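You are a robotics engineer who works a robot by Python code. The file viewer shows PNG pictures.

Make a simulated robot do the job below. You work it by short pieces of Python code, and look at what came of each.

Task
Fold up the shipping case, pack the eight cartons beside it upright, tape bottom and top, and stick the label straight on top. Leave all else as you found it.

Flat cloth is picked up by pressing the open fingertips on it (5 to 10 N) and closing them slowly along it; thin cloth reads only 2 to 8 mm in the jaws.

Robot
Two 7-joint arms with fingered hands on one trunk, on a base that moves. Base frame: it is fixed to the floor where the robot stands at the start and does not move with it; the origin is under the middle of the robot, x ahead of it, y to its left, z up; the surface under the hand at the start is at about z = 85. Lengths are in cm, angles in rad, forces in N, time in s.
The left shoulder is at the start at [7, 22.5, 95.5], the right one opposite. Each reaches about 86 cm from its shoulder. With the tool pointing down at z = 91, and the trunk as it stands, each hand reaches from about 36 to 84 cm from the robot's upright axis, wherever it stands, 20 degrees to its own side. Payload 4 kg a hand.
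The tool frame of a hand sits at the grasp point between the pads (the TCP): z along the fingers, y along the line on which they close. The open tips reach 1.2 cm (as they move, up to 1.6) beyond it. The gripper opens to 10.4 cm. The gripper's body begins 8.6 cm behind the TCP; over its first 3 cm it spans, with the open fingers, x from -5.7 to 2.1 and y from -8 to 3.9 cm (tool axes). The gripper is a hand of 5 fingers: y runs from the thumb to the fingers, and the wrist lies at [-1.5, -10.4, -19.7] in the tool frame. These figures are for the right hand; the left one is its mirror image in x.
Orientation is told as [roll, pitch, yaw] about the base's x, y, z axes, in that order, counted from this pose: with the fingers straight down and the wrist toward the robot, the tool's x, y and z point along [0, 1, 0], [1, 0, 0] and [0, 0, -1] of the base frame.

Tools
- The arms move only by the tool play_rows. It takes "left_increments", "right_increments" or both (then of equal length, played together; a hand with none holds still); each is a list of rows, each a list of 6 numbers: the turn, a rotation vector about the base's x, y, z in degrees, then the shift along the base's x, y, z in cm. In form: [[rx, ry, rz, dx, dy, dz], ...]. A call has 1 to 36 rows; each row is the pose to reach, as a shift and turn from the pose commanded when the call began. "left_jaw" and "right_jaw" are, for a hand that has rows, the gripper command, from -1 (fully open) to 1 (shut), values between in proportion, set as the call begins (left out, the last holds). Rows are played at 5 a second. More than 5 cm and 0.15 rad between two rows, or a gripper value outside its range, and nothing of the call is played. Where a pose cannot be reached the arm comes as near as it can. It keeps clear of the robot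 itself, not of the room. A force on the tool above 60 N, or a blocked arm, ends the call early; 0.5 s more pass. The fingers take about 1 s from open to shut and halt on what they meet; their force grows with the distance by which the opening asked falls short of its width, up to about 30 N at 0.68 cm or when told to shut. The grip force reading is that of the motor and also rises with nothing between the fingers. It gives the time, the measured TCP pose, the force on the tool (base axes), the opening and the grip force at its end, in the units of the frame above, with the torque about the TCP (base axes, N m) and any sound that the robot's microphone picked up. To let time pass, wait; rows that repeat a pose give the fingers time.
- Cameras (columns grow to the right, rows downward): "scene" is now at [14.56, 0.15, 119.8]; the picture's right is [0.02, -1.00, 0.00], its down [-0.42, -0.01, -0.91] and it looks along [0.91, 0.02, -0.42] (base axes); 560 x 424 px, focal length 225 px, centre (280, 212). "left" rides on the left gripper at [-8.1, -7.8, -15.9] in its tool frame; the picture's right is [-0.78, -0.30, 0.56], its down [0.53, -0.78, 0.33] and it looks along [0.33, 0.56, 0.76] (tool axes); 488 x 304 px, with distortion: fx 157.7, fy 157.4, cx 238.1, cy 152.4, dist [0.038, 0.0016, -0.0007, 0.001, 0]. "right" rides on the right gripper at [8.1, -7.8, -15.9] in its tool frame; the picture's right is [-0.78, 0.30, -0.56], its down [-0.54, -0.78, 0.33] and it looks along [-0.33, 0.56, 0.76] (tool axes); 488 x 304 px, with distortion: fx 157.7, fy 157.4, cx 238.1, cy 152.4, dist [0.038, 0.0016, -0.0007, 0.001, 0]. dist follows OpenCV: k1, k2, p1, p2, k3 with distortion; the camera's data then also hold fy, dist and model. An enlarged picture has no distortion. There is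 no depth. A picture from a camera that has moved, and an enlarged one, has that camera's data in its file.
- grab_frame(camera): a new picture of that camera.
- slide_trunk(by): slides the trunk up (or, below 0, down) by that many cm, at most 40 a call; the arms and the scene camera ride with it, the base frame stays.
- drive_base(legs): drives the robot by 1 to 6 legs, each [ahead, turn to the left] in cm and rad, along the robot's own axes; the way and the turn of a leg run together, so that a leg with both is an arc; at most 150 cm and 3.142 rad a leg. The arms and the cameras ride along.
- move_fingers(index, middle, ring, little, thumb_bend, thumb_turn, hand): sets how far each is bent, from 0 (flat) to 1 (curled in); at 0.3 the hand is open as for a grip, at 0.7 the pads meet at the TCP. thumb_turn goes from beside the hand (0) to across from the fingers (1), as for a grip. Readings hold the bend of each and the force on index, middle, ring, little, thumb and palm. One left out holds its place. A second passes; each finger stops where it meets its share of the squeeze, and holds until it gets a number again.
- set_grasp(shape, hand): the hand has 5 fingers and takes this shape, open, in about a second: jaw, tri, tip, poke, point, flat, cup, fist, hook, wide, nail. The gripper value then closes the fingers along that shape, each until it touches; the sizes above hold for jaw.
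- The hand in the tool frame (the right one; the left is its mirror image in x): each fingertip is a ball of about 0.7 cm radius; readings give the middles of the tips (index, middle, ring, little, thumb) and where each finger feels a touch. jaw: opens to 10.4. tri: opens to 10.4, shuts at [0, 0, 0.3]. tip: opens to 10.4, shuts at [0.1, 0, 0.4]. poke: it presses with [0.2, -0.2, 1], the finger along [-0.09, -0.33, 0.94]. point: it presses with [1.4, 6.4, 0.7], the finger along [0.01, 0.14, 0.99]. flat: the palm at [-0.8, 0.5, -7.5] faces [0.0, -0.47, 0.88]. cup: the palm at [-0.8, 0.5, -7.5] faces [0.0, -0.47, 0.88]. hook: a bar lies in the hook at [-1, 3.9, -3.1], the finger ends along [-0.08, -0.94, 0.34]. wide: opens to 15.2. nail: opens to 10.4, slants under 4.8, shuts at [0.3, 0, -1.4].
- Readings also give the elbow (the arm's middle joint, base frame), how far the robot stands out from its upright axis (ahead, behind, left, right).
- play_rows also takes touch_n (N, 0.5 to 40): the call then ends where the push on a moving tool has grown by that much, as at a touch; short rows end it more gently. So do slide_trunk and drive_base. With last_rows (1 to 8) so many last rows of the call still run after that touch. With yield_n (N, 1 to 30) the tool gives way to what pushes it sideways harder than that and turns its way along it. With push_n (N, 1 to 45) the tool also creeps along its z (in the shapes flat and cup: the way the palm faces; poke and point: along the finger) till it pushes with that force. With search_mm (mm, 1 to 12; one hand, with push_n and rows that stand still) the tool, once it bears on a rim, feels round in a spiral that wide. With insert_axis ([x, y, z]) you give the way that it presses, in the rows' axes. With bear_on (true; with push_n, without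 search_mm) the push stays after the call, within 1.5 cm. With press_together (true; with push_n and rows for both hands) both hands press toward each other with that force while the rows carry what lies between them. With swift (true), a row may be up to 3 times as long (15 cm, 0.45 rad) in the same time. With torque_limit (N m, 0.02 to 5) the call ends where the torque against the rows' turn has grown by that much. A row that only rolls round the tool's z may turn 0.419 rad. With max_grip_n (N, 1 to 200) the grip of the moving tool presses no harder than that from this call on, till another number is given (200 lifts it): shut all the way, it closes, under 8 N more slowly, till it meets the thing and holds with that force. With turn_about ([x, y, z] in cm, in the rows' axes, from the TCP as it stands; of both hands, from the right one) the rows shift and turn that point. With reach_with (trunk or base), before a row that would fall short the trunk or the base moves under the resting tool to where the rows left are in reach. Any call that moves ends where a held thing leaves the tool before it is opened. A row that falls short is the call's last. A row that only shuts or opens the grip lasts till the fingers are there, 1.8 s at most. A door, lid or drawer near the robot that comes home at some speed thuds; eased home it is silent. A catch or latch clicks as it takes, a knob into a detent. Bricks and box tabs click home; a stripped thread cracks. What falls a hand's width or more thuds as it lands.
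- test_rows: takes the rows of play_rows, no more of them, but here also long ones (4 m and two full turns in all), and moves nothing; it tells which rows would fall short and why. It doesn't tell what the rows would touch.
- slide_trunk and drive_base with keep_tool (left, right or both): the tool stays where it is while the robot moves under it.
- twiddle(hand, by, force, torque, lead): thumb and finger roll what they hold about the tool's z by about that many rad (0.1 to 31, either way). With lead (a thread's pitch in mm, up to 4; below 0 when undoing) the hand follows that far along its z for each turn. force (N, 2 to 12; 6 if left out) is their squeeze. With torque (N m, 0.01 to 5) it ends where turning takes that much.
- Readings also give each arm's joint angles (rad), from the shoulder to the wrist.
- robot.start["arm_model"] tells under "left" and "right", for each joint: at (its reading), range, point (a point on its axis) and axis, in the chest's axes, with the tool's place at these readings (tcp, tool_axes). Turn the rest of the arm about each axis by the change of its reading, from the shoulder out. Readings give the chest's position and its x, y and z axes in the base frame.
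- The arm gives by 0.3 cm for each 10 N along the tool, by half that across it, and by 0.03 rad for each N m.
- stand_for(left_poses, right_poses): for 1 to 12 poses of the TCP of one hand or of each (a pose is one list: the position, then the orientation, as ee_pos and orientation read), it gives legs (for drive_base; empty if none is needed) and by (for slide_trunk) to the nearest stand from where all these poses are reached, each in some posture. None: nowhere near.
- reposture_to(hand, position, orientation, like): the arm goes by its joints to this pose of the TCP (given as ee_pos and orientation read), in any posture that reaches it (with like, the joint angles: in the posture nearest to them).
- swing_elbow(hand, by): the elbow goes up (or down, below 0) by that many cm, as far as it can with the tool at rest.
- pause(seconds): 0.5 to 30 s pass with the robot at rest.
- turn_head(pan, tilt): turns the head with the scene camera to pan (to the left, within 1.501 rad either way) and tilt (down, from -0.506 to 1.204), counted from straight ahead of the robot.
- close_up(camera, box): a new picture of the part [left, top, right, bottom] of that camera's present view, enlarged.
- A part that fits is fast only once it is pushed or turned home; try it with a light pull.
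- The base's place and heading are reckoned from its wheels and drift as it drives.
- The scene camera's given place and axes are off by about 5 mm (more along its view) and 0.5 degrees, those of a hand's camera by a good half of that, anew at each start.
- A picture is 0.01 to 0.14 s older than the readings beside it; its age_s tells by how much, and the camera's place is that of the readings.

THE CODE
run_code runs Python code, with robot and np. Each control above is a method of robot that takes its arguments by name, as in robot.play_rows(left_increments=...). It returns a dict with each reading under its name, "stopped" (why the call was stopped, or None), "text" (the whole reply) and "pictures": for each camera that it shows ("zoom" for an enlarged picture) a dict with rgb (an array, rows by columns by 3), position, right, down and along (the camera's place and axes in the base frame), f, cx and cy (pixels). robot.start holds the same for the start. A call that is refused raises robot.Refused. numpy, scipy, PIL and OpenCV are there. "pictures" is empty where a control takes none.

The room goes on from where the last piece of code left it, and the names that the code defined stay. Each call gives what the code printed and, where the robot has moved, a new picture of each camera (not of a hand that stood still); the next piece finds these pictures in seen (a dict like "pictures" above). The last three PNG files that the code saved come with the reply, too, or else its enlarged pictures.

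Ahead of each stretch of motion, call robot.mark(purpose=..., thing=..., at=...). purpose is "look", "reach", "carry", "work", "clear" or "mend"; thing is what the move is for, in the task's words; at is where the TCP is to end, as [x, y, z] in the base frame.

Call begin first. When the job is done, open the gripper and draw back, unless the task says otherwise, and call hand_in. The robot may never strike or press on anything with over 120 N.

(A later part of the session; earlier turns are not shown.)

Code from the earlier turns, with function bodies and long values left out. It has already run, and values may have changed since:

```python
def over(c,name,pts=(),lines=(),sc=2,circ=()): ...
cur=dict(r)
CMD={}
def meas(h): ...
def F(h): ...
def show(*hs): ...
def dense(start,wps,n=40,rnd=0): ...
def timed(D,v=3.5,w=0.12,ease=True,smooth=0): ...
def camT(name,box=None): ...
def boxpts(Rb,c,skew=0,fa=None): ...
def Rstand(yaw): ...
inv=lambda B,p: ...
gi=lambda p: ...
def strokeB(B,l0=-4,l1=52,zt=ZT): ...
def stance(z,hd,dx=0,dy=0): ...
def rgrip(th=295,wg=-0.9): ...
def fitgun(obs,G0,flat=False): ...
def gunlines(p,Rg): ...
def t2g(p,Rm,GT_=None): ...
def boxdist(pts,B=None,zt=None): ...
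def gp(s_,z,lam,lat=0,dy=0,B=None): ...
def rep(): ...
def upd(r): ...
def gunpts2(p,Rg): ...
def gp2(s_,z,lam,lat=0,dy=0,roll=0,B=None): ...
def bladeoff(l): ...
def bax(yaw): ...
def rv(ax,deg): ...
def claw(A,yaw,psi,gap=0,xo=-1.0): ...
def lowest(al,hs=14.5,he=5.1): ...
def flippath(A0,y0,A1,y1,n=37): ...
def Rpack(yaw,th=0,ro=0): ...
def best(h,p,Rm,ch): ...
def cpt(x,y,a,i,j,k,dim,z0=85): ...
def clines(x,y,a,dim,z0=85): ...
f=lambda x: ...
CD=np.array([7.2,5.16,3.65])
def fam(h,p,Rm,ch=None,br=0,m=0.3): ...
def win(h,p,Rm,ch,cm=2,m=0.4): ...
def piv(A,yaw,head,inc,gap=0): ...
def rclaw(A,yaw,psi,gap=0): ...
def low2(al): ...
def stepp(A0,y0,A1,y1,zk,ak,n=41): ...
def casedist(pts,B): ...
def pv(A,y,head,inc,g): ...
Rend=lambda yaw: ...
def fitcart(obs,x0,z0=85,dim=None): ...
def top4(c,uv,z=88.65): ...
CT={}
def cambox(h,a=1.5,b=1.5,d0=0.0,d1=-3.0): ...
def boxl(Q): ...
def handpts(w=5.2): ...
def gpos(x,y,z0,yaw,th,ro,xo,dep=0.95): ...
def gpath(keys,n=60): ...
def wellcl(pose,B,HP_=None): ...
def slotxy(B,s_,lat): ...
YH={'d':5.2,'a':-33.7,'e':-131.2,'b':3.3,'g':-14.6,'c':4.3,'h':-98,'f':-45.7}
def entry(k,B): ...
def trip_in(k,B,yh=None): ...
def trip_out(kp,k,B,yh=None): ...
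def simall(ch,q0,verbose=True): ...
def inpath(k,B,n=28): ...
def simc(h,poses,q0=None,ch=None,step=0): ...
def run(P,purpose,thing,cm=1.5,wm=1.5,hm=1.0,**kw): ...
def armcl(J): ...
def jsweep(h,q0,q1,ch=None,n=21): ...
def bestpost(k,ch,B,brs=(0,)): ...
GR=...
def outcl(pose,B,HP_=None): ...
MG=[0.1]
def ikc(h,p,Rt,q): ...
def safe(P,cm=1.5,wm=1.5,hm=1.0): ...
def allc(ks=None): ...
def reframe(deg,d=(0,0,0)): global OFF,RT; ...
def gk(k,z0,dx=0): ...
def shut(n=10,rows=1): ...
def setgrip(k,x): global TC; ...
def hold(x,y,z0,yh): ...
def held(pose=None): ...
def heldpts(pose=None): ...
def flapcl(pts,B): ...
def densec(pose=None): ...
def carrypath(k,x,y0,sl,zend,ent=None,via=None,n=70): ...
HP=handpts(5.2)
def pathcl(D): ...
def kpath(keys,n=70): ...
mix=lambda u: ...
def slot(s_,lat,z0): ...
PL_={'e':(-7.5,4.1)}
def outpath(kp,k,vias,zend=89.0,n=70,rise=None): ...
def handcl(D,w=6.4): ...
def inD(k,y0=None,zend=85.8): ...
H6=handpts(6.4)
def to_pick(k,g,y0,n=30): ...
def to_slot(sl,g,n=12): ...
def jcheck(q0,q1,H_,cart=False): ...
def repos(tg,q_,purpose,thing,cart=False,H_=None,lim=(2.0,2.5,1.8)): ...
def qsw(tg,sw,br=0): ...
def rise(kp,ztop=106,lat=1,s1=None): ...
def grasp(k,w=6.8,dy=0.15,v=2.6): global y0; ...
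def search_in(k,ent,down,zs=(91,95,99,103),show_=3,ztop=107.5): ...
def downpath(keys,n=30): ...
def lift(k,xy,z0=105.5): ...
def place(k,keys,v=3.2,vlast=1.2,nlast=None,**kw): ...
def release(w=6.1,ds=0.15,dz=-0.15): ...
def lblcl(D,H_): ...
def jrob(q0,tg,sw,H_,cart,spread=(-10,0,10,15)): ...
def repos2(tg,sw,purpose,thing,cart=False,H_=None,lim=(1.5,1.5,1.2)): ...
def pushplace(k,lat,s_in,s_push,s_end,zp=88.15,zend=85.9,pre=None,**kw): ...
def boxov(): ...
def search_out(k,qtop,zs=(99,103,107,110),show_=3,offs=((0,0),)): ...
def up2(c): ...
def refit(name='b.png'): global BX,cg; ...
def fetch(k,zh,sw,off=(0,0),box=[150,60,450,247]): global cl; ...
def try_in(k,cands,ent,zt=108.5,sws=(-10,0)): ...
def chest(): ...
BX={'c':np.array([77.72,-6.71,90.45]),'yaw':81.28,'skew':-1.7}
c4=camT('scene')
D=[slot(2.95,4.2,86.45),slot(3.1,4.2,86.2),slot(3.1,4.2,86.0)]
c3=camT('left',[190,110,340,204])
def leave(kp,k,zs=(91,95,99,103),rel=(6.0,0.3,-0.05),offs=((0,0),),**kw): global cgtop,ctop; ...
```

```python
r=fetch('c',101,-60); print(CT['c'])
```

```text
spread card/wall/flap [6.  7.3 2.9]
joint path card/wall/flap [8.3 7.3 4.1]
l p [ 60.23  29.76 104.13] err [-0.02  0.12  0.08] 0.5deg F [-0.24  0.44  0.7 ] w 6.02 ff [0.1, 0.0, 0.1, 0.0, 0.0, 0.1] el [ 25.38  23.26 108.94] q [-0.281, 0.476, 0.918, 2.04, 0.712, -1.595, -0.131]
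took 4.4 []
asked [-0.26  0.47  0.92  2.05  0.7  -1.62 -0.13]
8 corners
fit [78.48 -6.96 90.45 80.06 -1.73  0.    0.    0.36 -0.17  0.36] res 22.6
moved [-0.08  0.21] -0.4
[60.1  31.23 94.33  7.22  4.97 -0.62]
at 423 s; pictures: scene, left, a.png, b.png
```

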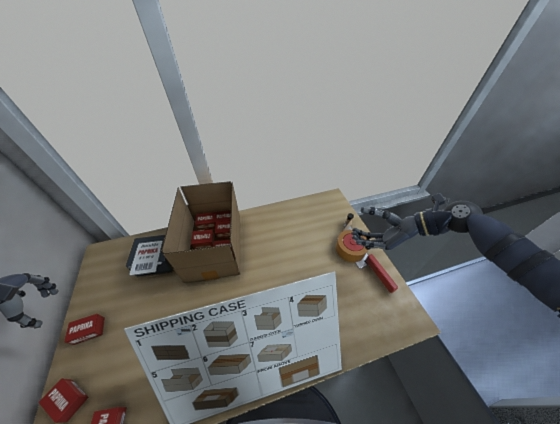

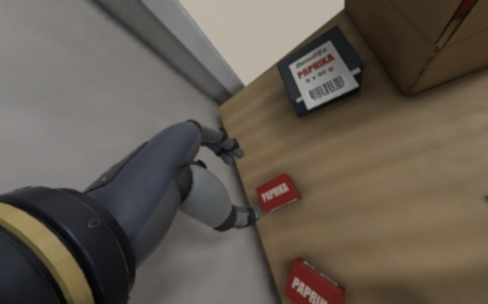

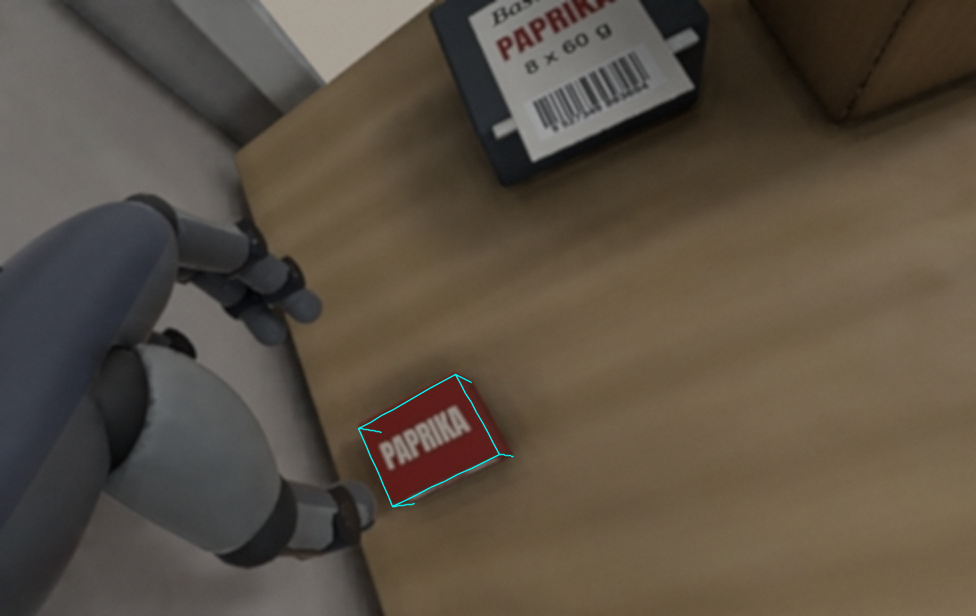

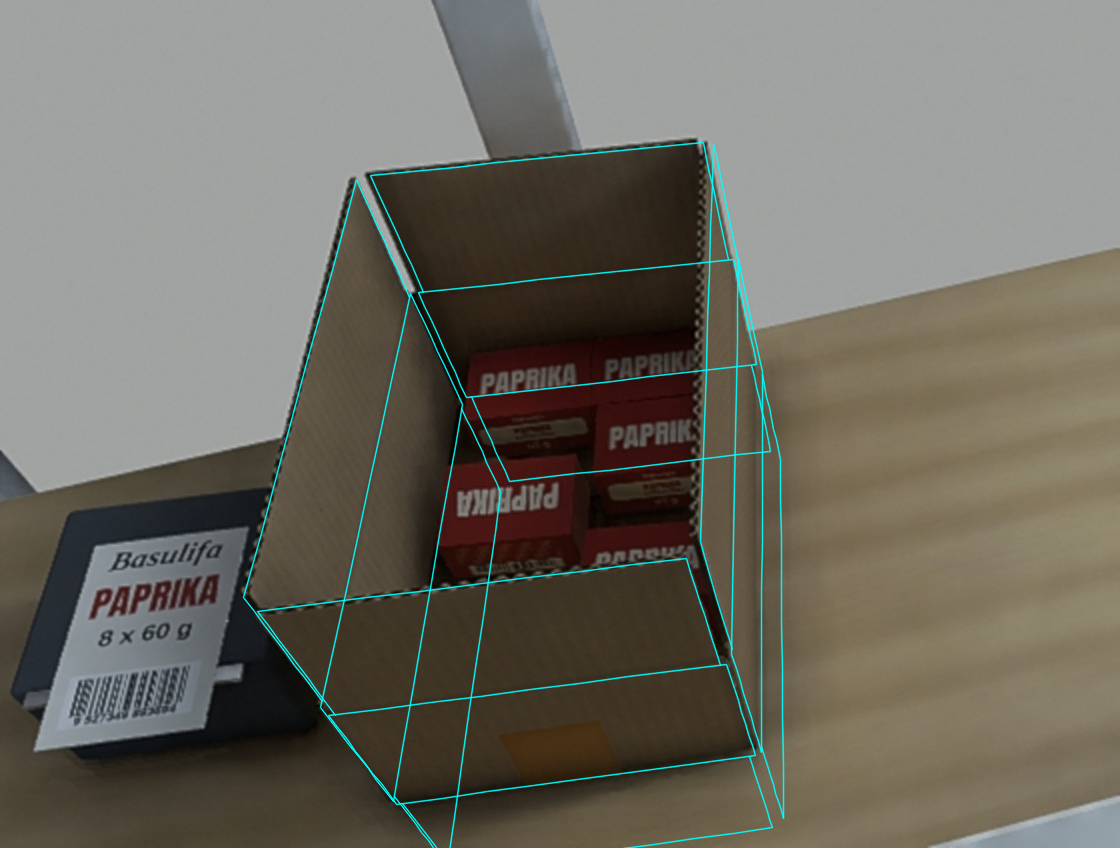

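```python
BX={'c':np.array([78.44,-6.74,90.45]),'yaw':80.42,'skew':-1.7}
r=grasp('c')
try_in('c',[((62,27),103),((64,24),105.5),((62,27),107),((60,29),105)],(2.5,-2.5))
```

```text
left 0.1 card/wall/hand/err (13.0, 7.3, 13.4, 0.0) q_end [-0.29  0.3   0.77  1.72  0.59 -1.16 -0.32] 
l p [60.39 29.46 88.09] err [-0.01 -0.18 -0.06] 0.5deg F [ 0.1  -0.72 -0.4 ] w 6.82 ff [0.1, 0.1, 0.0, 0.1, 0.0, 0.1] el [ 23.14  18.51 106.43] q [-0.293, 0.298, 0.777, 1.719, 0.597, -1.166, -0.328]
l p [60.39 29.46 88.1 ] err [-0.01 -0.18 -0.05] 0.3deg F [ 0.07 -0.21 -0.2 ] w 4.84 ff [2.3, 0.8, 0.1, 0.1, 3.3, 0.1] el [ 23.14  18.51 106.43] q [-0.293, 0.298, 0.777, 1.719, 0.597, -1.166, -0.328]
grip 14.2 4.84 [[-0.89, 2.94, 0.41], [0.92, 2.94, 0.39], [-0.02, -3.51, 0.26]]
shift -0.15 depth [1.21 1.2  0.51]
TC [ 0.31 -1.78  3.1 ] yh 4.327801324505503
(62, 27) 103 (12.9, 7.5, 13.1, 0.0) [array([ 6.3, 10.2,  3.1]), array([ 5.3, 10.2,  3.7])]
(64, 24) 105.5 (11.4, 7.5, 12.8, 0.0) [array([ 6.5, 10.2,  3.9]), array([ 5.7, 10.2,  3.9])]
(62, 27) 107 (12.9, 7.5, 13.0, 0.0) [array([ 7.6, 10.2,  3.9]), array([ 6.8, 10.2,  3.9])]
(60, 29) 105 (12.9, 7.5, 13.2, 0.0) [array([7.1, 9.7, 3.9]), array([6.2, 9.7, 3.9])]
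at 427 s; pictures: scene, left
```

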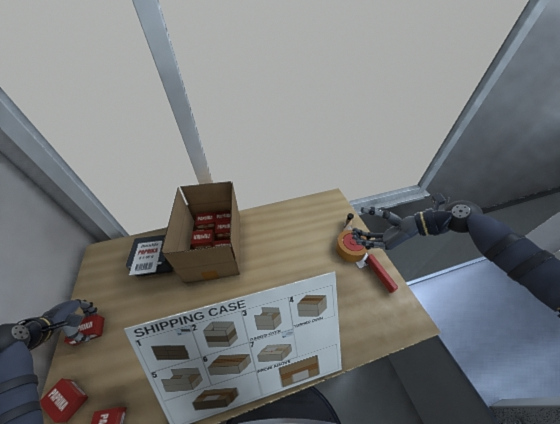

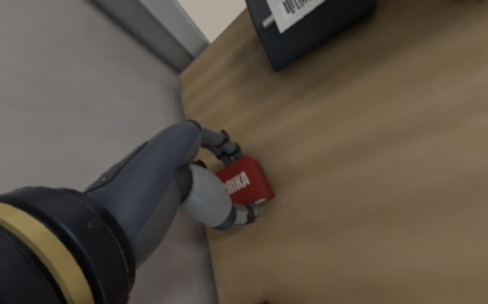

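```python
r=lift('c',(64,24),105.5)
if r is not None and not r['stopped'] and cur['left_width']>4:
    r=repos2(slot(2.5,-2.5,108.5),0,'carry','carton into the case',True,HP)
    if r is not None:
        ctop=camT('left',[130,50,430,237]); over(ctop,'a.png',lines=boxov()+clines(*held()[0][:2],BX['yaw']-1,CD,held()[0][2]))
        print(inv(BX,held()[0]))
```

```text
lift flap 15.9
left 0.1 card/wall/hand/err (11.4, 7.4, 12.9, 0.0) q_end [-0.07  0.54  0.69  2.13  0.59 -1.77  0.08] 
l p [ 64.38  22.16 108.54] err [-0.06 -0.09 -0.06] 0.1deg F [-0.27 -0.47 -0.7 ] w 4.58 ff [6.6, 5.9, 0.0, 0.0, 12.7, 0.0] el [ 31.72  22.82 108.71] q [-0.072, 0.532, 0.693, 2.142, 0.59, -1.773, 0.08]
spread card/wall/flap [ 5.7 10.2  3.9]
joint path card/wall/flap [ 6.9 10.2  3.9]
l p [ 76.26  -5.62 111.63] err [-0.05  0.04  0.03] 0.3deg F [-0.17 -0.48 -0.8 ] w 4.51 ff [6.8, 6.3, 0.0, 0.0, 13.0, 0.0] el [ 53.68  24.97 133.51] q [1.388, 0.983, -1.475, 1.84, 0.981, -1.241, 1.056]
took 4.3 []
asked [ 1.45  0.99 -1.55  1.84  1.   -1.21  1.08]
[ 2.63 -2.54 18.09]
at 433 s; pictures: scene, left, a.png
```

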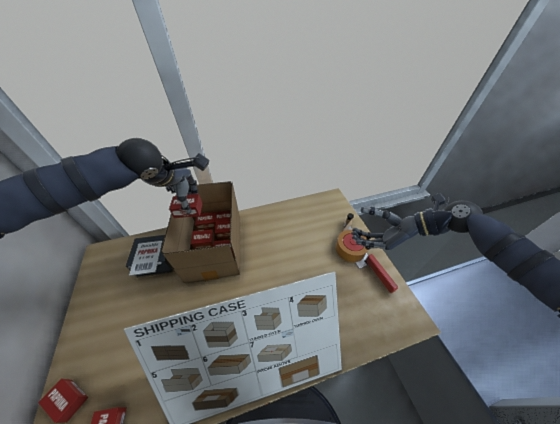

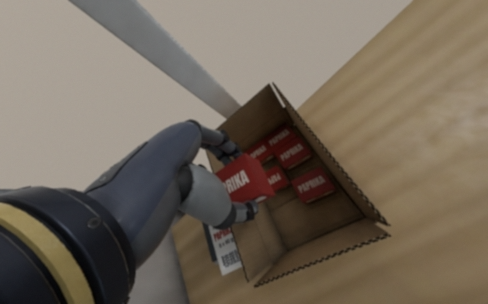

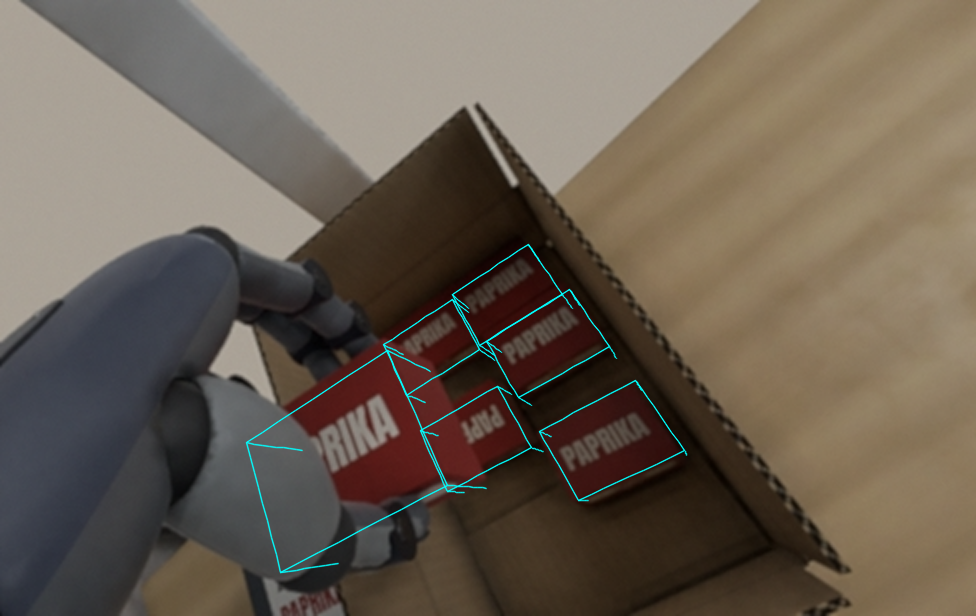

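```python
r=pushplace('c',-4.2,4.05,0.3,3.1,zp=88.35,zend=86.0)
if r is not None:
    PL_['b']=(-4.9,-4.0)
    c3=camT('left',[160,80,400,230]); over(c3,'a.png',lines=boxov()); print(cur['left_touch'])
```

```text
flap [4.8, 2.8, 2.4, 2.1, 1.7, 1.2, 0.9, 0.9, 0.9, 0.9] [0.9, 0.9, 0.9, 0.9] [0.9, 0.9, 0.9, 0.9]
left 0.1 card/wall/hand/err (10.0, 10.0, 18.4, 0.0) q_end [ 1.01  0.85 -1.62  1.52  0.6  -0.81  1.24] 
l p [75.98 -3.74 89.15] err [0.04 0.13 0.05] 0.2deg F [-0.27 -0.47  0.4 ] w 4.51 ff [6.7, 6.0, 0.0, 0.0, 12.7, 0.1] el [ 52.94  22.31 124.56] q [1.019, 0.859, -1.621, 1.531, 0.599, -0.815, 1.241]
carton at [ 3.2  -4.34] 86.05261486095266
[[-0.93, 2.38, 0.46], [0.92, 2.44, 0.3], None, None, [-0.05, -2.77, 0.26]]
at 437 s; pictures: scene, left, a.png
```

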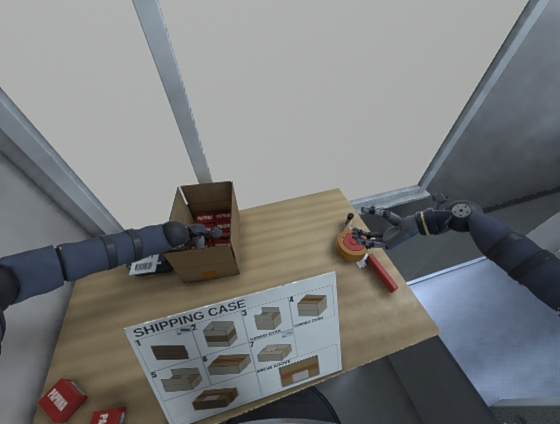

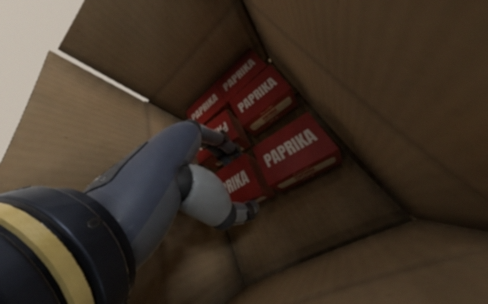

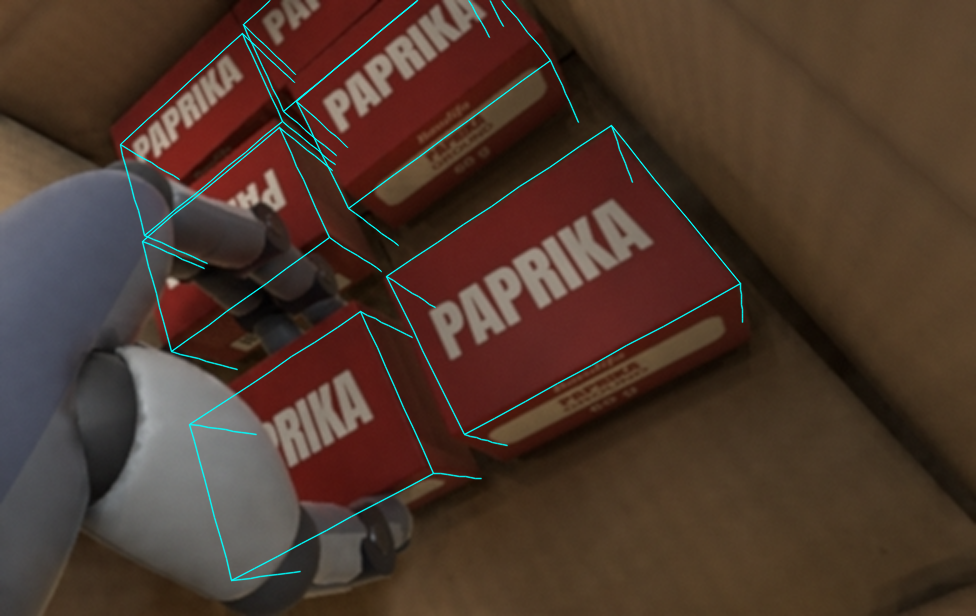

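```python
r=leave('c',None,ztop=107.5,lat=-1.5)
def search_out2(k,qtop,zs,offs=((0,0),),sws=range(-50,11,10),show_=5):
    res=[]
    for zh in zs:
      for off in offs:
        tg=gpos(CT[k][0]+off[0],CT[k][1]+off[1],zh,YH[k],*GR[k]); f_={x[0]:x for x in fam('left',*tg,None,0,0.02)}
        js={sw:jcheck(qtop,f_[sw][3],H6) for sw in sws if sw in f_}
        ds={sw:simc('left',dense(tg,[gk(k,89.5),gk(k,85)],n=4),f_[sw][3])[1] for sw in js}
        for sw in js:
            S=[s_ for s_ in (sw-10,sw,sw+10) if s_ in js]
            j=np.min([js[s_] for s_ in S],0); o=np.min([ds[s_][:3] for s_ in S],0); e=max(ds[s_][3] for s_ in S)
            res.append((min(j[0],j[1],j[2]+0.5,o.min(),3.5)-5*e-0.03*zh,zh,off,sw,len(S),j,o,e))
    res.sort(key=lambda x:-x[0])
    for x in res[:show_]: print(x[1:])
    return res
res=search_out2('h',np.array(cur['left_joint angles']),(97,102,107),offs=((0,0),(4,0),(8,2)),show_=10)
```

```text
l p [75.62 -3.9  89.17] err [-0.02 -0.08  0.12] 0.2deg F [-0.61 -0.01  0.3 ] w 5.82 ff [0.1, 0.3, 0.0, 0.0, 0.0, 0.1] el [ 52.79  22.45 124.25] q [1.012, 0.86, -1.62, 1.539, 0.588, -0.819, 1.25]
rise flap 0.5
left 0.1 card/wall/hand/err (10.6, 10.5, 19.0, 0.0) q_end [ 1.38  0.97 -1.49  1.85  0.96 -1.23  1.09] 
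l p [ 75.91  -6.29 110.52] err [-0.01  0.13 -0.03] 0.3deg F [ 0.07 -0.92 -0.7 ] w 6.09 ff [0.1, 0.1, 0.0, 0.0, 0.0, 0.0] el [ 53.64  24.67 132.83] q [1.367, 0.969, -1.487, 1.847, 0.944, -1.229, 1.091]
(107, (0, 0), -20, 1, array([ 0.7,  2.5, -0.4]), array([16.5,  2.5,  7.6]), 0.0)
(107, (4, 0), -20, 1, array([ 1.2,  0.7, -0.9]), array([16.5,  0.7,  7.6]), 0.0)
(102, (0, 0), -20, 2, array([ 0.8,  1.8, -2.4]), array([16.5,  1.8,  7.6]), 0.0)
(102, (0, 0), -10, 2, array([ 0.8,  1.8, -2.4]), array([16.5,  1.8,  7.6]), 0.0)
(107, (8, 2), -20, 2, array([ 4.9, -1.8, -2.5]), array([16.5, -1.8,  7.6]), 0.0)
(107, (8, 2), -10, 2, array([ 4.9, -1.8, -2.5]), array([16.5, -1.8,  7.6]), 0.0)
(102, (4, 0), -20, 2, array([ 1.8,  0. , -2.7]), array([16.5,  0. ,  7.6]), 0.0)
(102, (4, 0), -10, 2, array([ 1.8,  0. , -2.7]), array([16.5,  0. ,  7.6]), 0.0)
(97, (4, 0), -30, 2, array([ 3. ,  3.4, -2.9]), array([16.4,  3.4,  7.6]), 0.0)
(97, (0, 0), -20, 2, array([ 1. ,  2.9, -3.2]), array([16.5,  2.9,  7.6]), 0.0)
at 440 s; pictures: scene, left, a.png, b.png
```

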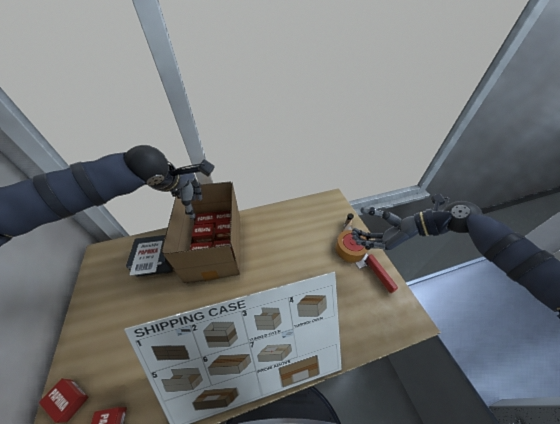

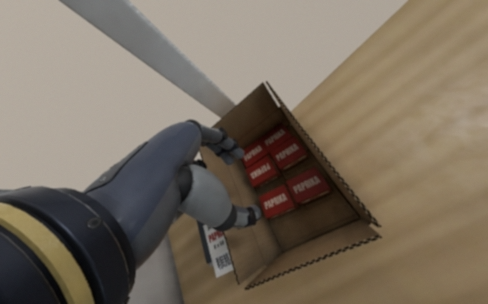

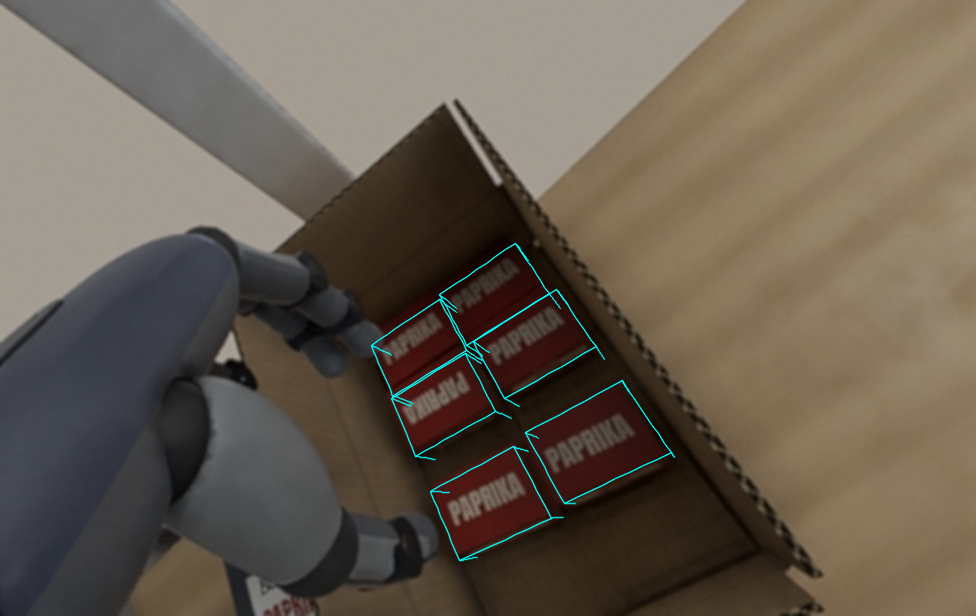

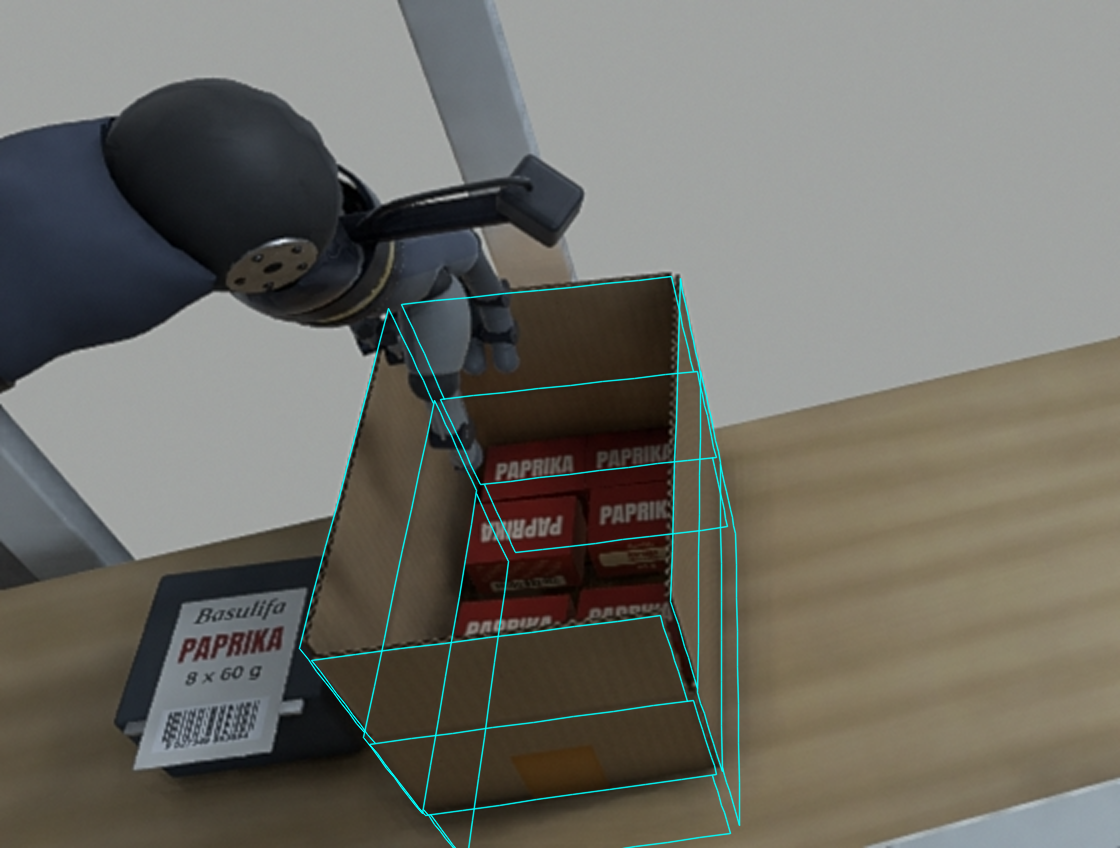

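```python
k='h'
for z in (85,92,100,107):
    tg=gk(k,z); print(z,[(x[0],np.round(x[1],1),np.round(x[2],1)) for x in fam('left',*tg,None,0,0.02)])
```

```text
85 [(-180, np.float64(3.3), np.float64(10.2)), (-175, np.float64(1.9), np.float64(10.2)), (-170, np.float64(0.5), np.float64(10.2)), (-165, np.float64(-0.9), np.float64(10.2)), (-160, np.float64(-2.3), np.float64(10.2)), (-155, np.float64(-3.8), np.float64(10.2)), (-150, np.float64(-5.8), np.float64(10.2)), (-145, np.float64(-7.3), np.float64(10.2)), (-40, np.float64(15.4), np.float64(10.2)), (-35, np.float64(15.8), np.float64(10.2)), (-30, np.float64(16.1), np.float64(10.2)), (-25, np.float64(16.3), np.float64(10.1)), (-20, np.float64(16.5), np.float64(8.4)), (-15, np.float64(16.5), np.float64(6.9)), (-10, np.float64(16.5), np.float64(5.4)), (-5, np.float64(16.5), np.float64(4.0)), (0, np.float64(16.5), np.float64(2.7)), (5, np.float64(16.5), np.float64(1.5)), (10, np.float64(16.5), np.float64(0.4)), (15, np.float64(16.5), np.float64(-0.5)), (20, np.float64(16.5), np.float64(-1.3)), (70, np.float64(16.5), np.float64(-0.9)), (155, np.float64(9.4), np.float64(10.2)), (160, np.float64(8.3), np.float64(10.2)), (165, np.float64(7.1), np.float64(10.2)), (170, np.float64(5.9), np.float64(10.2)), (175, np.float64(4.7), np.float64(10.2))]
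92 [(-180, np.float64(6.8), np.float64(10.2)), (-175, np.float64(5.4), np.float64(10.2)), (-170, np.float64(4.1), np.float64(10.2)), (-165, np.float64(2.6), np.float64(10.2)), (-160, np.float64(1.0), np.float64(10.2)), (-155, np.float64(-1.1), np.float64(10.2)), (-30, np.float64(16.9), np.float64(10.1)), (-25, np.float64(16.9), np.float64(8.4)), (-20, np.float64(16.9), np.float64(6.8)), (-15, np.float64(16.9), np.float64(5.3)), (-10, np.float64(16.9), np.float64(3.9)), (-5, np.float64(16.9), np.float64(2.6)), (0, np.float64(16.9), np.float64(1.4)), (75, np.float64(16.9), np.float64(0.6)), (80, np.float64(16.9), np.float64(1.7)), (95, np.float64(16.9), np.float64(5.7)), (110, np.float64(16.9), np.float64(10.2)), (115, np.float64(16.8), np.float64(10.2)), (120, np.float64(16.6), np.float64(10.2)), (125, np.float64(16.3), np.float64(10.2)), (130, np.float64(16.0), np.float64(10.2)), (135, np.float64(15.5), np.float64(10.2)), (140, np.float64(14.9), np.float64(10.2)), (145, np.float64(14.2), np.float64(10.2)), (150, np.float64(13.5), np.float64(10.2)), (155, np.float64(12.5), np.float64(10.2)), (160, np.float64(11.6), np.float64(10.2)), (165, np.float64(10.5), np.float64(10.2)), (170, np.float64(9.4), np.float64(10.2)), (175, np.float64(8.1), np.float64(10.2))]
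100 [(-180, np.float64(11.8), np.float64(10.2)), (-175, np.float64(10.4), np.float64(10.2)), (-170, np.float64(8.9), np.float64(10.2)), (-165, np.float64(6.8), np.float64(10.2)), (-160, np.float64(4.5), np.float64(10.2)), (-25, np.float64(19.5), np.float64(6.0)), (-20, np.float64(19.5), np.float64(4.7)), (-15, np.float64(19.5), np.float64(3.4)), (-10, np.float64(19.5), np.float64(2.2)), (100, np.float64(19.5), np.float64(10.2)), (115, np.float64(19.5), np.float64(10.2)), (120, np.float64(19.5), np.float64(10.2)), (125, np.float64(19.5), np.float64(10.2)), (130, np.float64(19.4), np.float64(10.2)), (135, np.float64(19.2), np.float64(10.2)), (140, np.float64(18.9), np.float64(10.2)), (145, np.float64(18.5), np.float64(10.2)), (150, np.float64(17.9), np.float64(10.2)), (155, np.float64(17.2), np.float64(10.2)), (160, np.float64(16.4), np.float64(10.2)), (165, np.float64(15.4), np.float64(10.2)), (170, np.float64(14.3), np.float64(10.2)), (175, np.float64(13.1), np.float64(10.2))]
107 [(-180, np.float64(16.5), np.float64(10.2)), (-175, np.float64(14.8), np.float64(10.2)), (-170, np.float64(12.6), np.float64(10.2)), (-165, np.float64(10.2), np.float64(10.2)), (-20, np.float64(23.5), np.float64(2.5)), (-15, np.float64(23.5), np.float64(1.6)), (100, np.float64(23.5), np.float64(10.2)), (125, np.float64(23.5), np.float64(10.2)), (130, np.float64(23.5), np.float64(10.2)), (135, np.float64(23.5), np.float64(10.2)), (140, np.float64(23.3), np.float64(10.2)), (145, np.float64(23.0), np.float64(10.2)), (150, np.float64(22.6), np.float64(10.2)), (155, np.float64(22.0), np.float64(10.2)), (160, np.float64(21.2), np.float64(10.2)), (165, np.float64(20.3), np.float64(10.2)), (170, np.float64(19.2), np.float64(10.2)), (175, np.float64(18.0), np.float64(10.2))]
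at 440 s; pictures: none, as the robot has not moved
```

```python
import time,itertools
t0=time.time()
qtop=np.array(cur['left_joint angles']); k='h'; x=CT[k]
# A: pure Cartesian paths
p0,R0c=CMD['left']
outA=[]
for (mx,my,mz,myaw) in itertools.product((56,50),(8,14,20),(106,),(-30,-55,-75)):
    keys=[(76.2,-4.5,107.5,-10.4,5,0,1.5),(67,(my-4.5)/2+1,108.5,-10.4+(myaw+10.4)*0.4,6,4,1),(mx,my+4,mz,myaw,7,8,0.2),(x[0]+3,x[1],97,-92,8,14,-1),(x[0],x[1],89.5,-98,8,15,-1.1),(x[0],x[1],85,-98,8,15,-1.1)]
    D=gpath(keys,30); MG[0]=0.1; q,o=simc('left',D); outA.append((o,mx,my,mz,myaw,round(min(flapcl(H6@d[1].T+d[0],BX) for d in D[:14]),1),q.round(2)))
for o in sorted(outA,key=lambda t:-min(t[0][:3])+5*t[0][3])[:8]: print(o)
print(time.time()-t0)
```

```text
((16.5, -3.1, 4.2, 0.0), 50, 8, 106, -30, np.float64(5.0), array([ 1.03,  1.65, -2.24,  1.91,  2.12, -0.55, -1.73]))
((16.5, -3.2, 7.4, 0.0), 56, 8, 106, -30, np.float64(4.7), array([ 1.15,  1.66, -2.35,  1.91,  2.1 , -0.56, -1.72]))
((16.5, -3.2, 6.4, 0.0), 56, 8, 106, -55, np.float64(4.7), array([ 1.16,  1.66, -2.36,  1.91,  2.1 , -0.56, -1.72]))
((16.5, -3.2, 5.5, 0.0), 56, 8, 106, -75, np.float64(4.7), array([ 1.11,  1.65, -2.32,  1.91,  2.11, -0.55, -1.73]))
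((16.5, -3.2, 7.6, 0.0), 56, 14, 106, -55, np.float64(5.2), array([ 1.21,  1.66, -2.4 ,  1.91,  2.09, -0.56, -1.71]))
((16.5, -3.2, 7.6, 0.0), 56, 14, 106, -75, np.float64(5.2), array([ 1.14,  1.66, -2.34,  1.91,  2.1 , -0.56, -1.72]))
((16.5, -3.2, 7.6, 0.0), 56, 20, 106, -75, np.float64(5.2), array([ 1.16,  1.66, -2.36,  1.91,  2.1 , -0.56, -1.72]))
((16.5, -3.2, 4.3, 0.0), 50, 8, 106, -55, np.float64(5.1), array([ 1.19,  1.66, -2.39,  1.91,  2.09, -0.56, -1.72]))
2.9629857540130615
at 440 s; pictures: none, as the robot has not moved
```

```python
t0=time.time()
def appr(hv,k='h',n=14):
    x=CT[k]; g=GR[k]; yh=YH[k]
    mid=(x[0]+0.3*(hv[0]-x[0]),x[1]+0.3*(hv[1]-x[1]),max(94,89.5+0.5*(hv[2]-89.5)),yh+0.3*(hv[3]-yh),*g)
    return gpath([hv,mid,(x[0],x[1],89.5,yh,*g),(x[0],x[1],85,yh,*g)],n)
outB=[]
for hx,hy,hz,hyaw in itertools.product((42,48,54),(20,25),(100,106),(-45,-65,-85)):
    hv=(hx,hy,hz,hyaw,*GR['h']); tg=gpos(*hv); f_={x[0]:x for x in fam('left',*tg,None,0,0.02)}
    sws=[s for s in range(-80,-9,10) if s in f_]
    js={s:jcheck(qtop,f_[s][3],H6) for s in sws}; D=appr(hv); MG[0]=0.1
    ds={s:simc('left',D,f_[s][3]) for s in sws}
    for sw in sws:
        S=[s for s in (sw-10,sw,sw+10) if s in js]
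        j=np.min([js[s] for s in S],0); o=np.min([ds[s][1][:3] for s in S],0); e=max(ds[s][1][3] for s in S)
        outB.append((min(j[0],j[1],j[2]+0.5,o.min(),4)-5*e,hv[:4],sw,len(S),j,o,e,ds[sw][0].round(2)))
outB.sort(key=lambda t:-t[0])
for o in outB[:14]: print(o)
print(time.time()-t0)
```

```text
(np.float64(3.0), (48, 20, 106, -45), -50, 2, array([8.9, 5.5, 2.5]), array([16.3,  5.5,  7.6]), 0.0, array([-0.75,  0.44,  0.59,  1.91,  1.16, -1.73, -1.65]))
(np.float64(2.7), (42, 20, 106, -45), -40, 2, array([5.5, 6.1, 2.2]), array([16.4,  5.3,  7.6]), 0.0, array([-0.77,  0.47,  0.57,  1.91,  1.19, -1.7 , -1.63]))
(np.float64(2.1), (54, 20, 106, -45), -50, 2, array([10.5,  3.9,  1.6]), array([16.4,  3.9,  7.6]), 0.0, array([-0.76,  0.46,  0.57,  1.91,  1.18, -1.71, -1.64]))
(np.float64(1.9), (48, 25, 106, -45), -50, 2, array([9.6, 2.4, 1.4]), array([16.3,  2.4,  7.6]), 0.0, array([-0.73,  0.42,  0.6 ,  1.91,  1.15, -1.75, -1.66]))
(np.float64(1.7), (42, 20, 100, -45), -50, 2, array([4.4, 7.4, 1.2]), array([16.2,  7.3,  7.6]), 0.0, array([-0.72,  0.4 ,  0.61,  1.91,  1.13, -1.78, -1.67]))
(np.float64(1.6), (42, 20, 106, -65), -40, 2, array([4.6, 4.1, 1.1]), array([16.4,  4.1,  7.6]), 0.0, array([-0.75,  0.45,  0.58,  1.91,  1.17, -1.72, -1.64]))
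(np.float64(1.6), (54, 25, 106, -45), -50, 2, array([11.1,  2.4,  1.1]), array([16.4,  2.4,  7.6]), 0.0, array([-0.76,  0.46,  0.57,  1.91,  1.19, -1.71, -1.63]))
(np.float64(1.4), (48, 20, 106, -45), -40, 3, array([8.7, 3.1, 0.9]), array([16.3,  3.1,  7.6]), 0.0, array([-0.79,  0.49,  0.56,  1.91,  1.21, -1.67, -1.62]))
(np.float64(1.3), (42, 25, 106, -45), -40, 2, array([8.2, 2.4, 0.8]), array([16.4,  2.4,  7.6]), 0.0, array([-0.77,  0.48,  0.57,  1.91,  1.2 , -1.69, -1.63]))
(np.float64(1.0), (42, 20, 106, -45), -30, 3, array([5. , 4.1, 0.5]), array([16.4,  2.9,  7.6]), 0.0, array([-0.84,  0.57,  0.51,  1.91,  1.28, -1.58, -1.59]))
(np.float64(1.0), (42, 20, 106, -45), -20, 2, array([5. , 4.1, 0.5]), array([16.5,  2.9,  7.6]), 0.0, array([-0.91,  0.68,  0.46,  1.91,  1.36, -1.45, -1.56]))
(np.float64(0.6), (48, 20, 106, -65), -40, 2, array([8.4, 2. , 0.1]), array([16.4,  2. ,  7.6]), 0.0, array([-0.78,  0.48,  0.56,  1.91,  1.2 , -1.68, -1.63]))
(np.float64(0.6), (54, 25, 100, -45), -60, 2, array([7.9, 2.4, 0.1]), array([15.2,  2.4,  7.6]), 0.0, array([-0.71,  0.39,  0.62,  1.91,  1.12, -1.79, -1.67]))
(np.float64(0.5), (54, 20, 106, -45), -40, 3, array([10.5,  1.5, -0. ]), array([16.4,  1.5,  7.6]), 0.0, array([-0.79,  0.5 ,  0.55,  1.91,  1.22, -1.66, -1.62]))
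31.178346872329712
at 440 s; pictures: none, as the robot has not moved
```

```python
t0=time.time(); outB=[]
for hx,hy,hz,hyaw in itertools.product((44,48),(18,21),(103,107),(-25,-35,-45)):
    hv=(hx,hy,hz,hyaw,*GR['h']); tg=gpos(*hv); f_={x[0]:x for x in fam('left',*tg,None,0,0.02)}
    sws=[s for s in range(-80,-29,10) if s in f_]
    js={s:jcheck(qtop,f_[s][3],H6) for s in sws}; D=appr(hv); MG[0]=0.1
    ds={s:simc('left',D,f_[s][3]) for s in sws}
    for sw in sws:
        S=[s for s in (sw-10,sw,sw+10) if s in js]
        j=np.min([js[s] for s in S],0); o=np.min([ds[s][1][:3] for s in S],0); e=max(ds[s][1][3] for s in S)
        outB.append((min(j[0],j[1],j[2]+0.5,o.min(),5)-5*e,hv[:4],sw,len(S),j,o,e,f_[sw][3].round(2)))
outB.sort(key=lambda t:-t[0])
for o in outB[:14]: print(o)
print(time.time()-t0)
```

```text
(np.float64(4.7), (44, 21, 107, -25), -50, 2, array([6.3, 7. , 4.2]), array([16.4,  6.3,  7.6]), 0.0, array([-0.59,  0.4 ,  1.27,  2.31,  1.43, -1.9 , -0.31]))
(np.float64(4.5), (44, 18, 107, -25), -50, 2, array([4.5, 9.4, 4.1]), array([16.4,  7. ,  7.6]), 0.0, array([-0.58,  0.37,  1.21,  2.4 ,  1.41, -1.88, -0.23]))
(np.float64(4.5), (44, 18, 107, -35), -50, 2, array([5. , 8.1, 4. ]), array([16.3,  7.3,  7.6]), 0.0, array([-0.56,  0.42,  1.17,  2.35,  1.46, -1.93, -0.34]))
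(np.float64(4.5), (44, 21, 107, -35), -50, 2, array([6.8, 6.5, 4. ]), array([16.3,  6.3,  7.6]), 0.0, array([-0.56,  0.45,  1.23,  2.26,  1.48, -1.95, -0.42]))
(np.float64(4.5), (48, 18, 107, -25), -50, 2, array([6.5, 7. , 4. ]), array([16.4,  6.4,  7.6]), 0.0, array([-0.52,  0.48,  1.1 ,  2.32,  1.36, -1.84, -0.17]))
(np.float64(4.3), (44, 18, 107, -45), -50, 2, array([5.4, 7.1, 3.8]), array([16.3,  7.1,  7.6]), 0.0, array([-0.53,  0.47,  1.12,  2.31,  1.5 , -1.98, -0.45]))
(np.float64(4.3), (48, 18, 107, -35), -50, 2, array([7.1, 6.1, 3.8]), array([16.4,  6.1,  7.6]), 0.0, array([-0.49,  0.53,  1.06,  2.27,  1.42, -1.88, -0.29]))
(np.float64(4.1), (48, 21, 107, -25), -50, 2, array([8.2, 6.7, 3.6]), array([16.4,  6.3,  7.6]), 0.0, array([-0.53,  0.5 ,  1.16,  2.24,  1.39, -1.85, -0.25]))
(np.float64(4.0), (48, 18, 107, -45), -50, 2, array([7.7, 5.3, 3.5]), array([16.4,  5.3,  7.6]), 0.0, array([-0.45,  0.57,  1.02,  2.22,  1.46, -1.94, -0.41]))
(np.float64(3.7), (44, 18, 107, -25), -40, 3, array([3.9, 7. , 3.2]), array([16.4,  4.3,  7.6]), 0.0, array([-0.74,  0.43,  1.2 ,  2.4 ,  1.47, -1.71, -0.21]))
(np.float64(3.7), (44, 18, 107, -25), -30, 2, array([3.9, 7. , 3.2]), array([16.5,  4.3,  7.6]), 0.0, array([-0.91,  0.48,  1.2 ,  2.4 ,  1.52, -1.55, -0.2 ]))
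(np.float64(3.7), (48, 18, 103, -25), -60, 2, array([ 4.8, 10. ,  3.2]), array([16.3,  8.1,  7.6]), 0.0, array([-0.39,  0.31,  1.06,  2.28,  1.18, -1.93, -0.35]))
(np.float64(3.7), (48, 21, 107, -35), -50, 2, array([8.8, 5.8, 3.2]), array([16.4,  5.8,  7.6]), 0.0, array([-0.5 ,  0.54,  1.12,  2.19,  1.44, -1.91, -0.37]))
(np.float64(3.5), (44, 18, 103, -25), -60, 2, array([ 3.5, 10. ,  4.5]), array([16.2,  8.1,  7.6]), 0.0, array([-0.43,  0.21,  1.17,  2.35,  1.22, -1.98, -0.41]))
17.923255681991577
at 440 s; pictures: none, as the robot has not moved
```

```python
hv=(45.5,19.5,107,-28,*GR['h']); r=repos2(gpos(*hv),-50,'reach','carton')
if r is not None:
    cl=camT('left',[170,120,470,304]); over(cl,'a.png',lines=allc(['h','f']))
    cs=camT('scene',[0,340,160,424]); over(cs,'b.png',lines=allc(['h','f']))
    print(CT['h'],CT['f'])
```

```text
spread card/wall/flap [6.1 6.7 3.6]
joint path card/wall/flap [6.9 8.3 4.5]
l p [ 46.04  20.45 109.99] err [-0.01  0.01 -0.07] 0.3deg F [-0.04 -1.   -0.2 ] w 6.09 ff [0.0, 0.0, 0.0, 0.0, 0.0, 0.0] el [ 16.85  25.63 112.2 ] q [-0.597, 0.456, 1.187, 2.313, 1.442, -1.845, -0.269]
took 4.9 []
asked [-0.56  0.44  1.19  2.31  1.42 -1.89 -0.28]
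[ 35.4   21.43 172.09   7.21   5.17  -0.19] [44.09 32.05 44.28  7.19  5.2  -2.02]
at 445 s; pictures: scene, left, a.png, b.png
```

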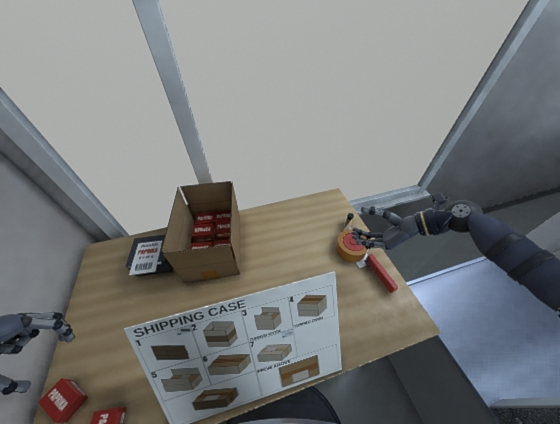

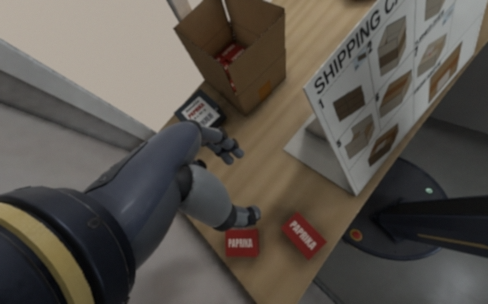

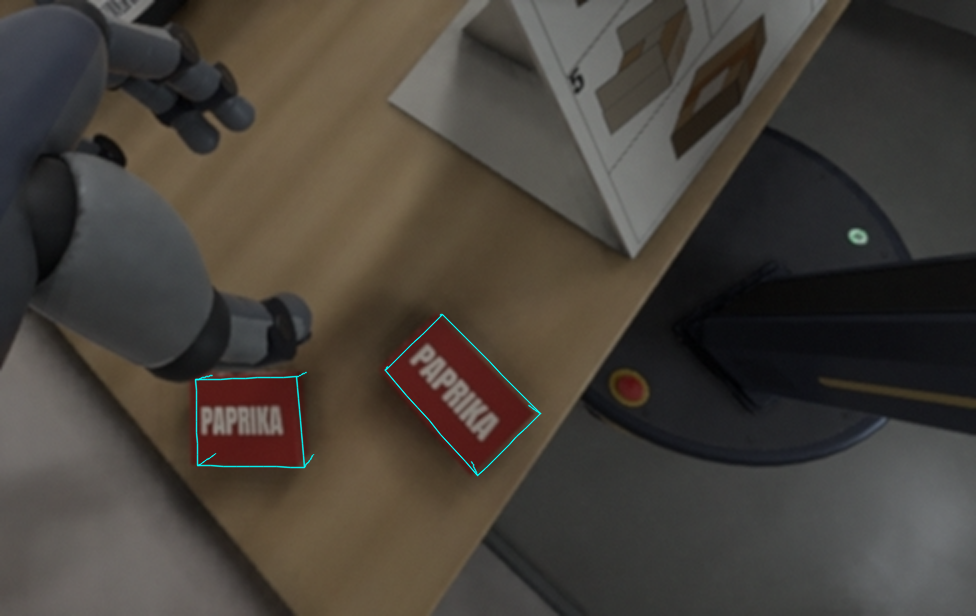

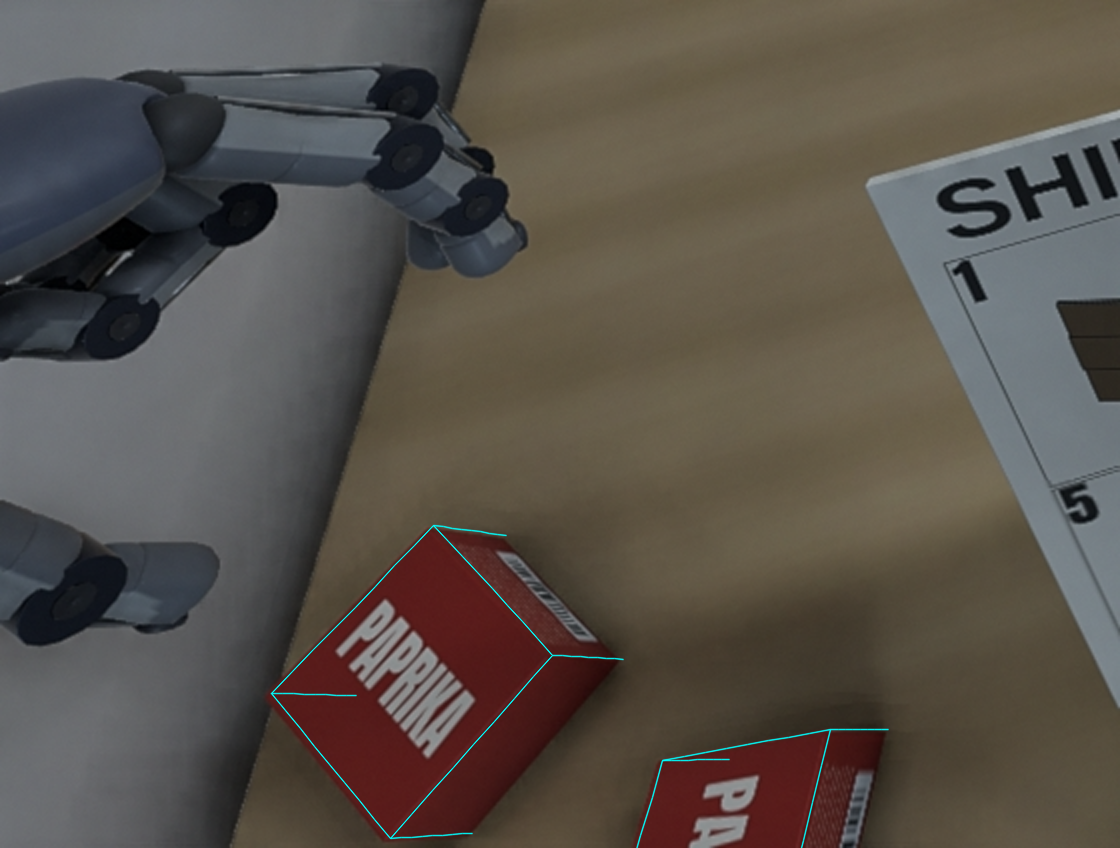

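```python
p,Rm=meas('left'); W=lambda v:Rm@np.array(v,float)+p
print(np.array(cur['left_fingertips']).round(2))
ct=camT('left',[190,170,290,232]); 
L=[(W([0,y,1.5]),W([0,y,-9])) for y in (-3,-4,-5,-6)]+[(W([0,-6,z]),W([0,-3,z])) for z in (1,0,-1,-2,-3,-4,-5,-6,-7,-8)]
over(ct,'a.png',lines=L,pts=[W(cur['left_fingertips'][4])])
cf=camT('left',[180,105,280,167]); 
L=[(W([-0.9,y,1.5]),W([-0.9,y,-7])) for y in (3,4,5,6)]+[(W([-0.9,6,z]),W([-0.9,3,z])) for z in (1,0,-1,-2,-3,-4,-5,-6)]
over(cf,'b.png',lines=L,pts=[W(cur['left_fingertips'][0]),W(cur['left_fingertips'][1])])
```

```text
[[-0.94  3.64  0.37]
 [ 0.99  3.72  0.42]
 [ 2.54 -0.69 -5.51]
 [ 3.61 -0.75 -6.18]
 [ 0.06 -3.79  0.32]]
at 445 s; pictures: a.png, b.png
```

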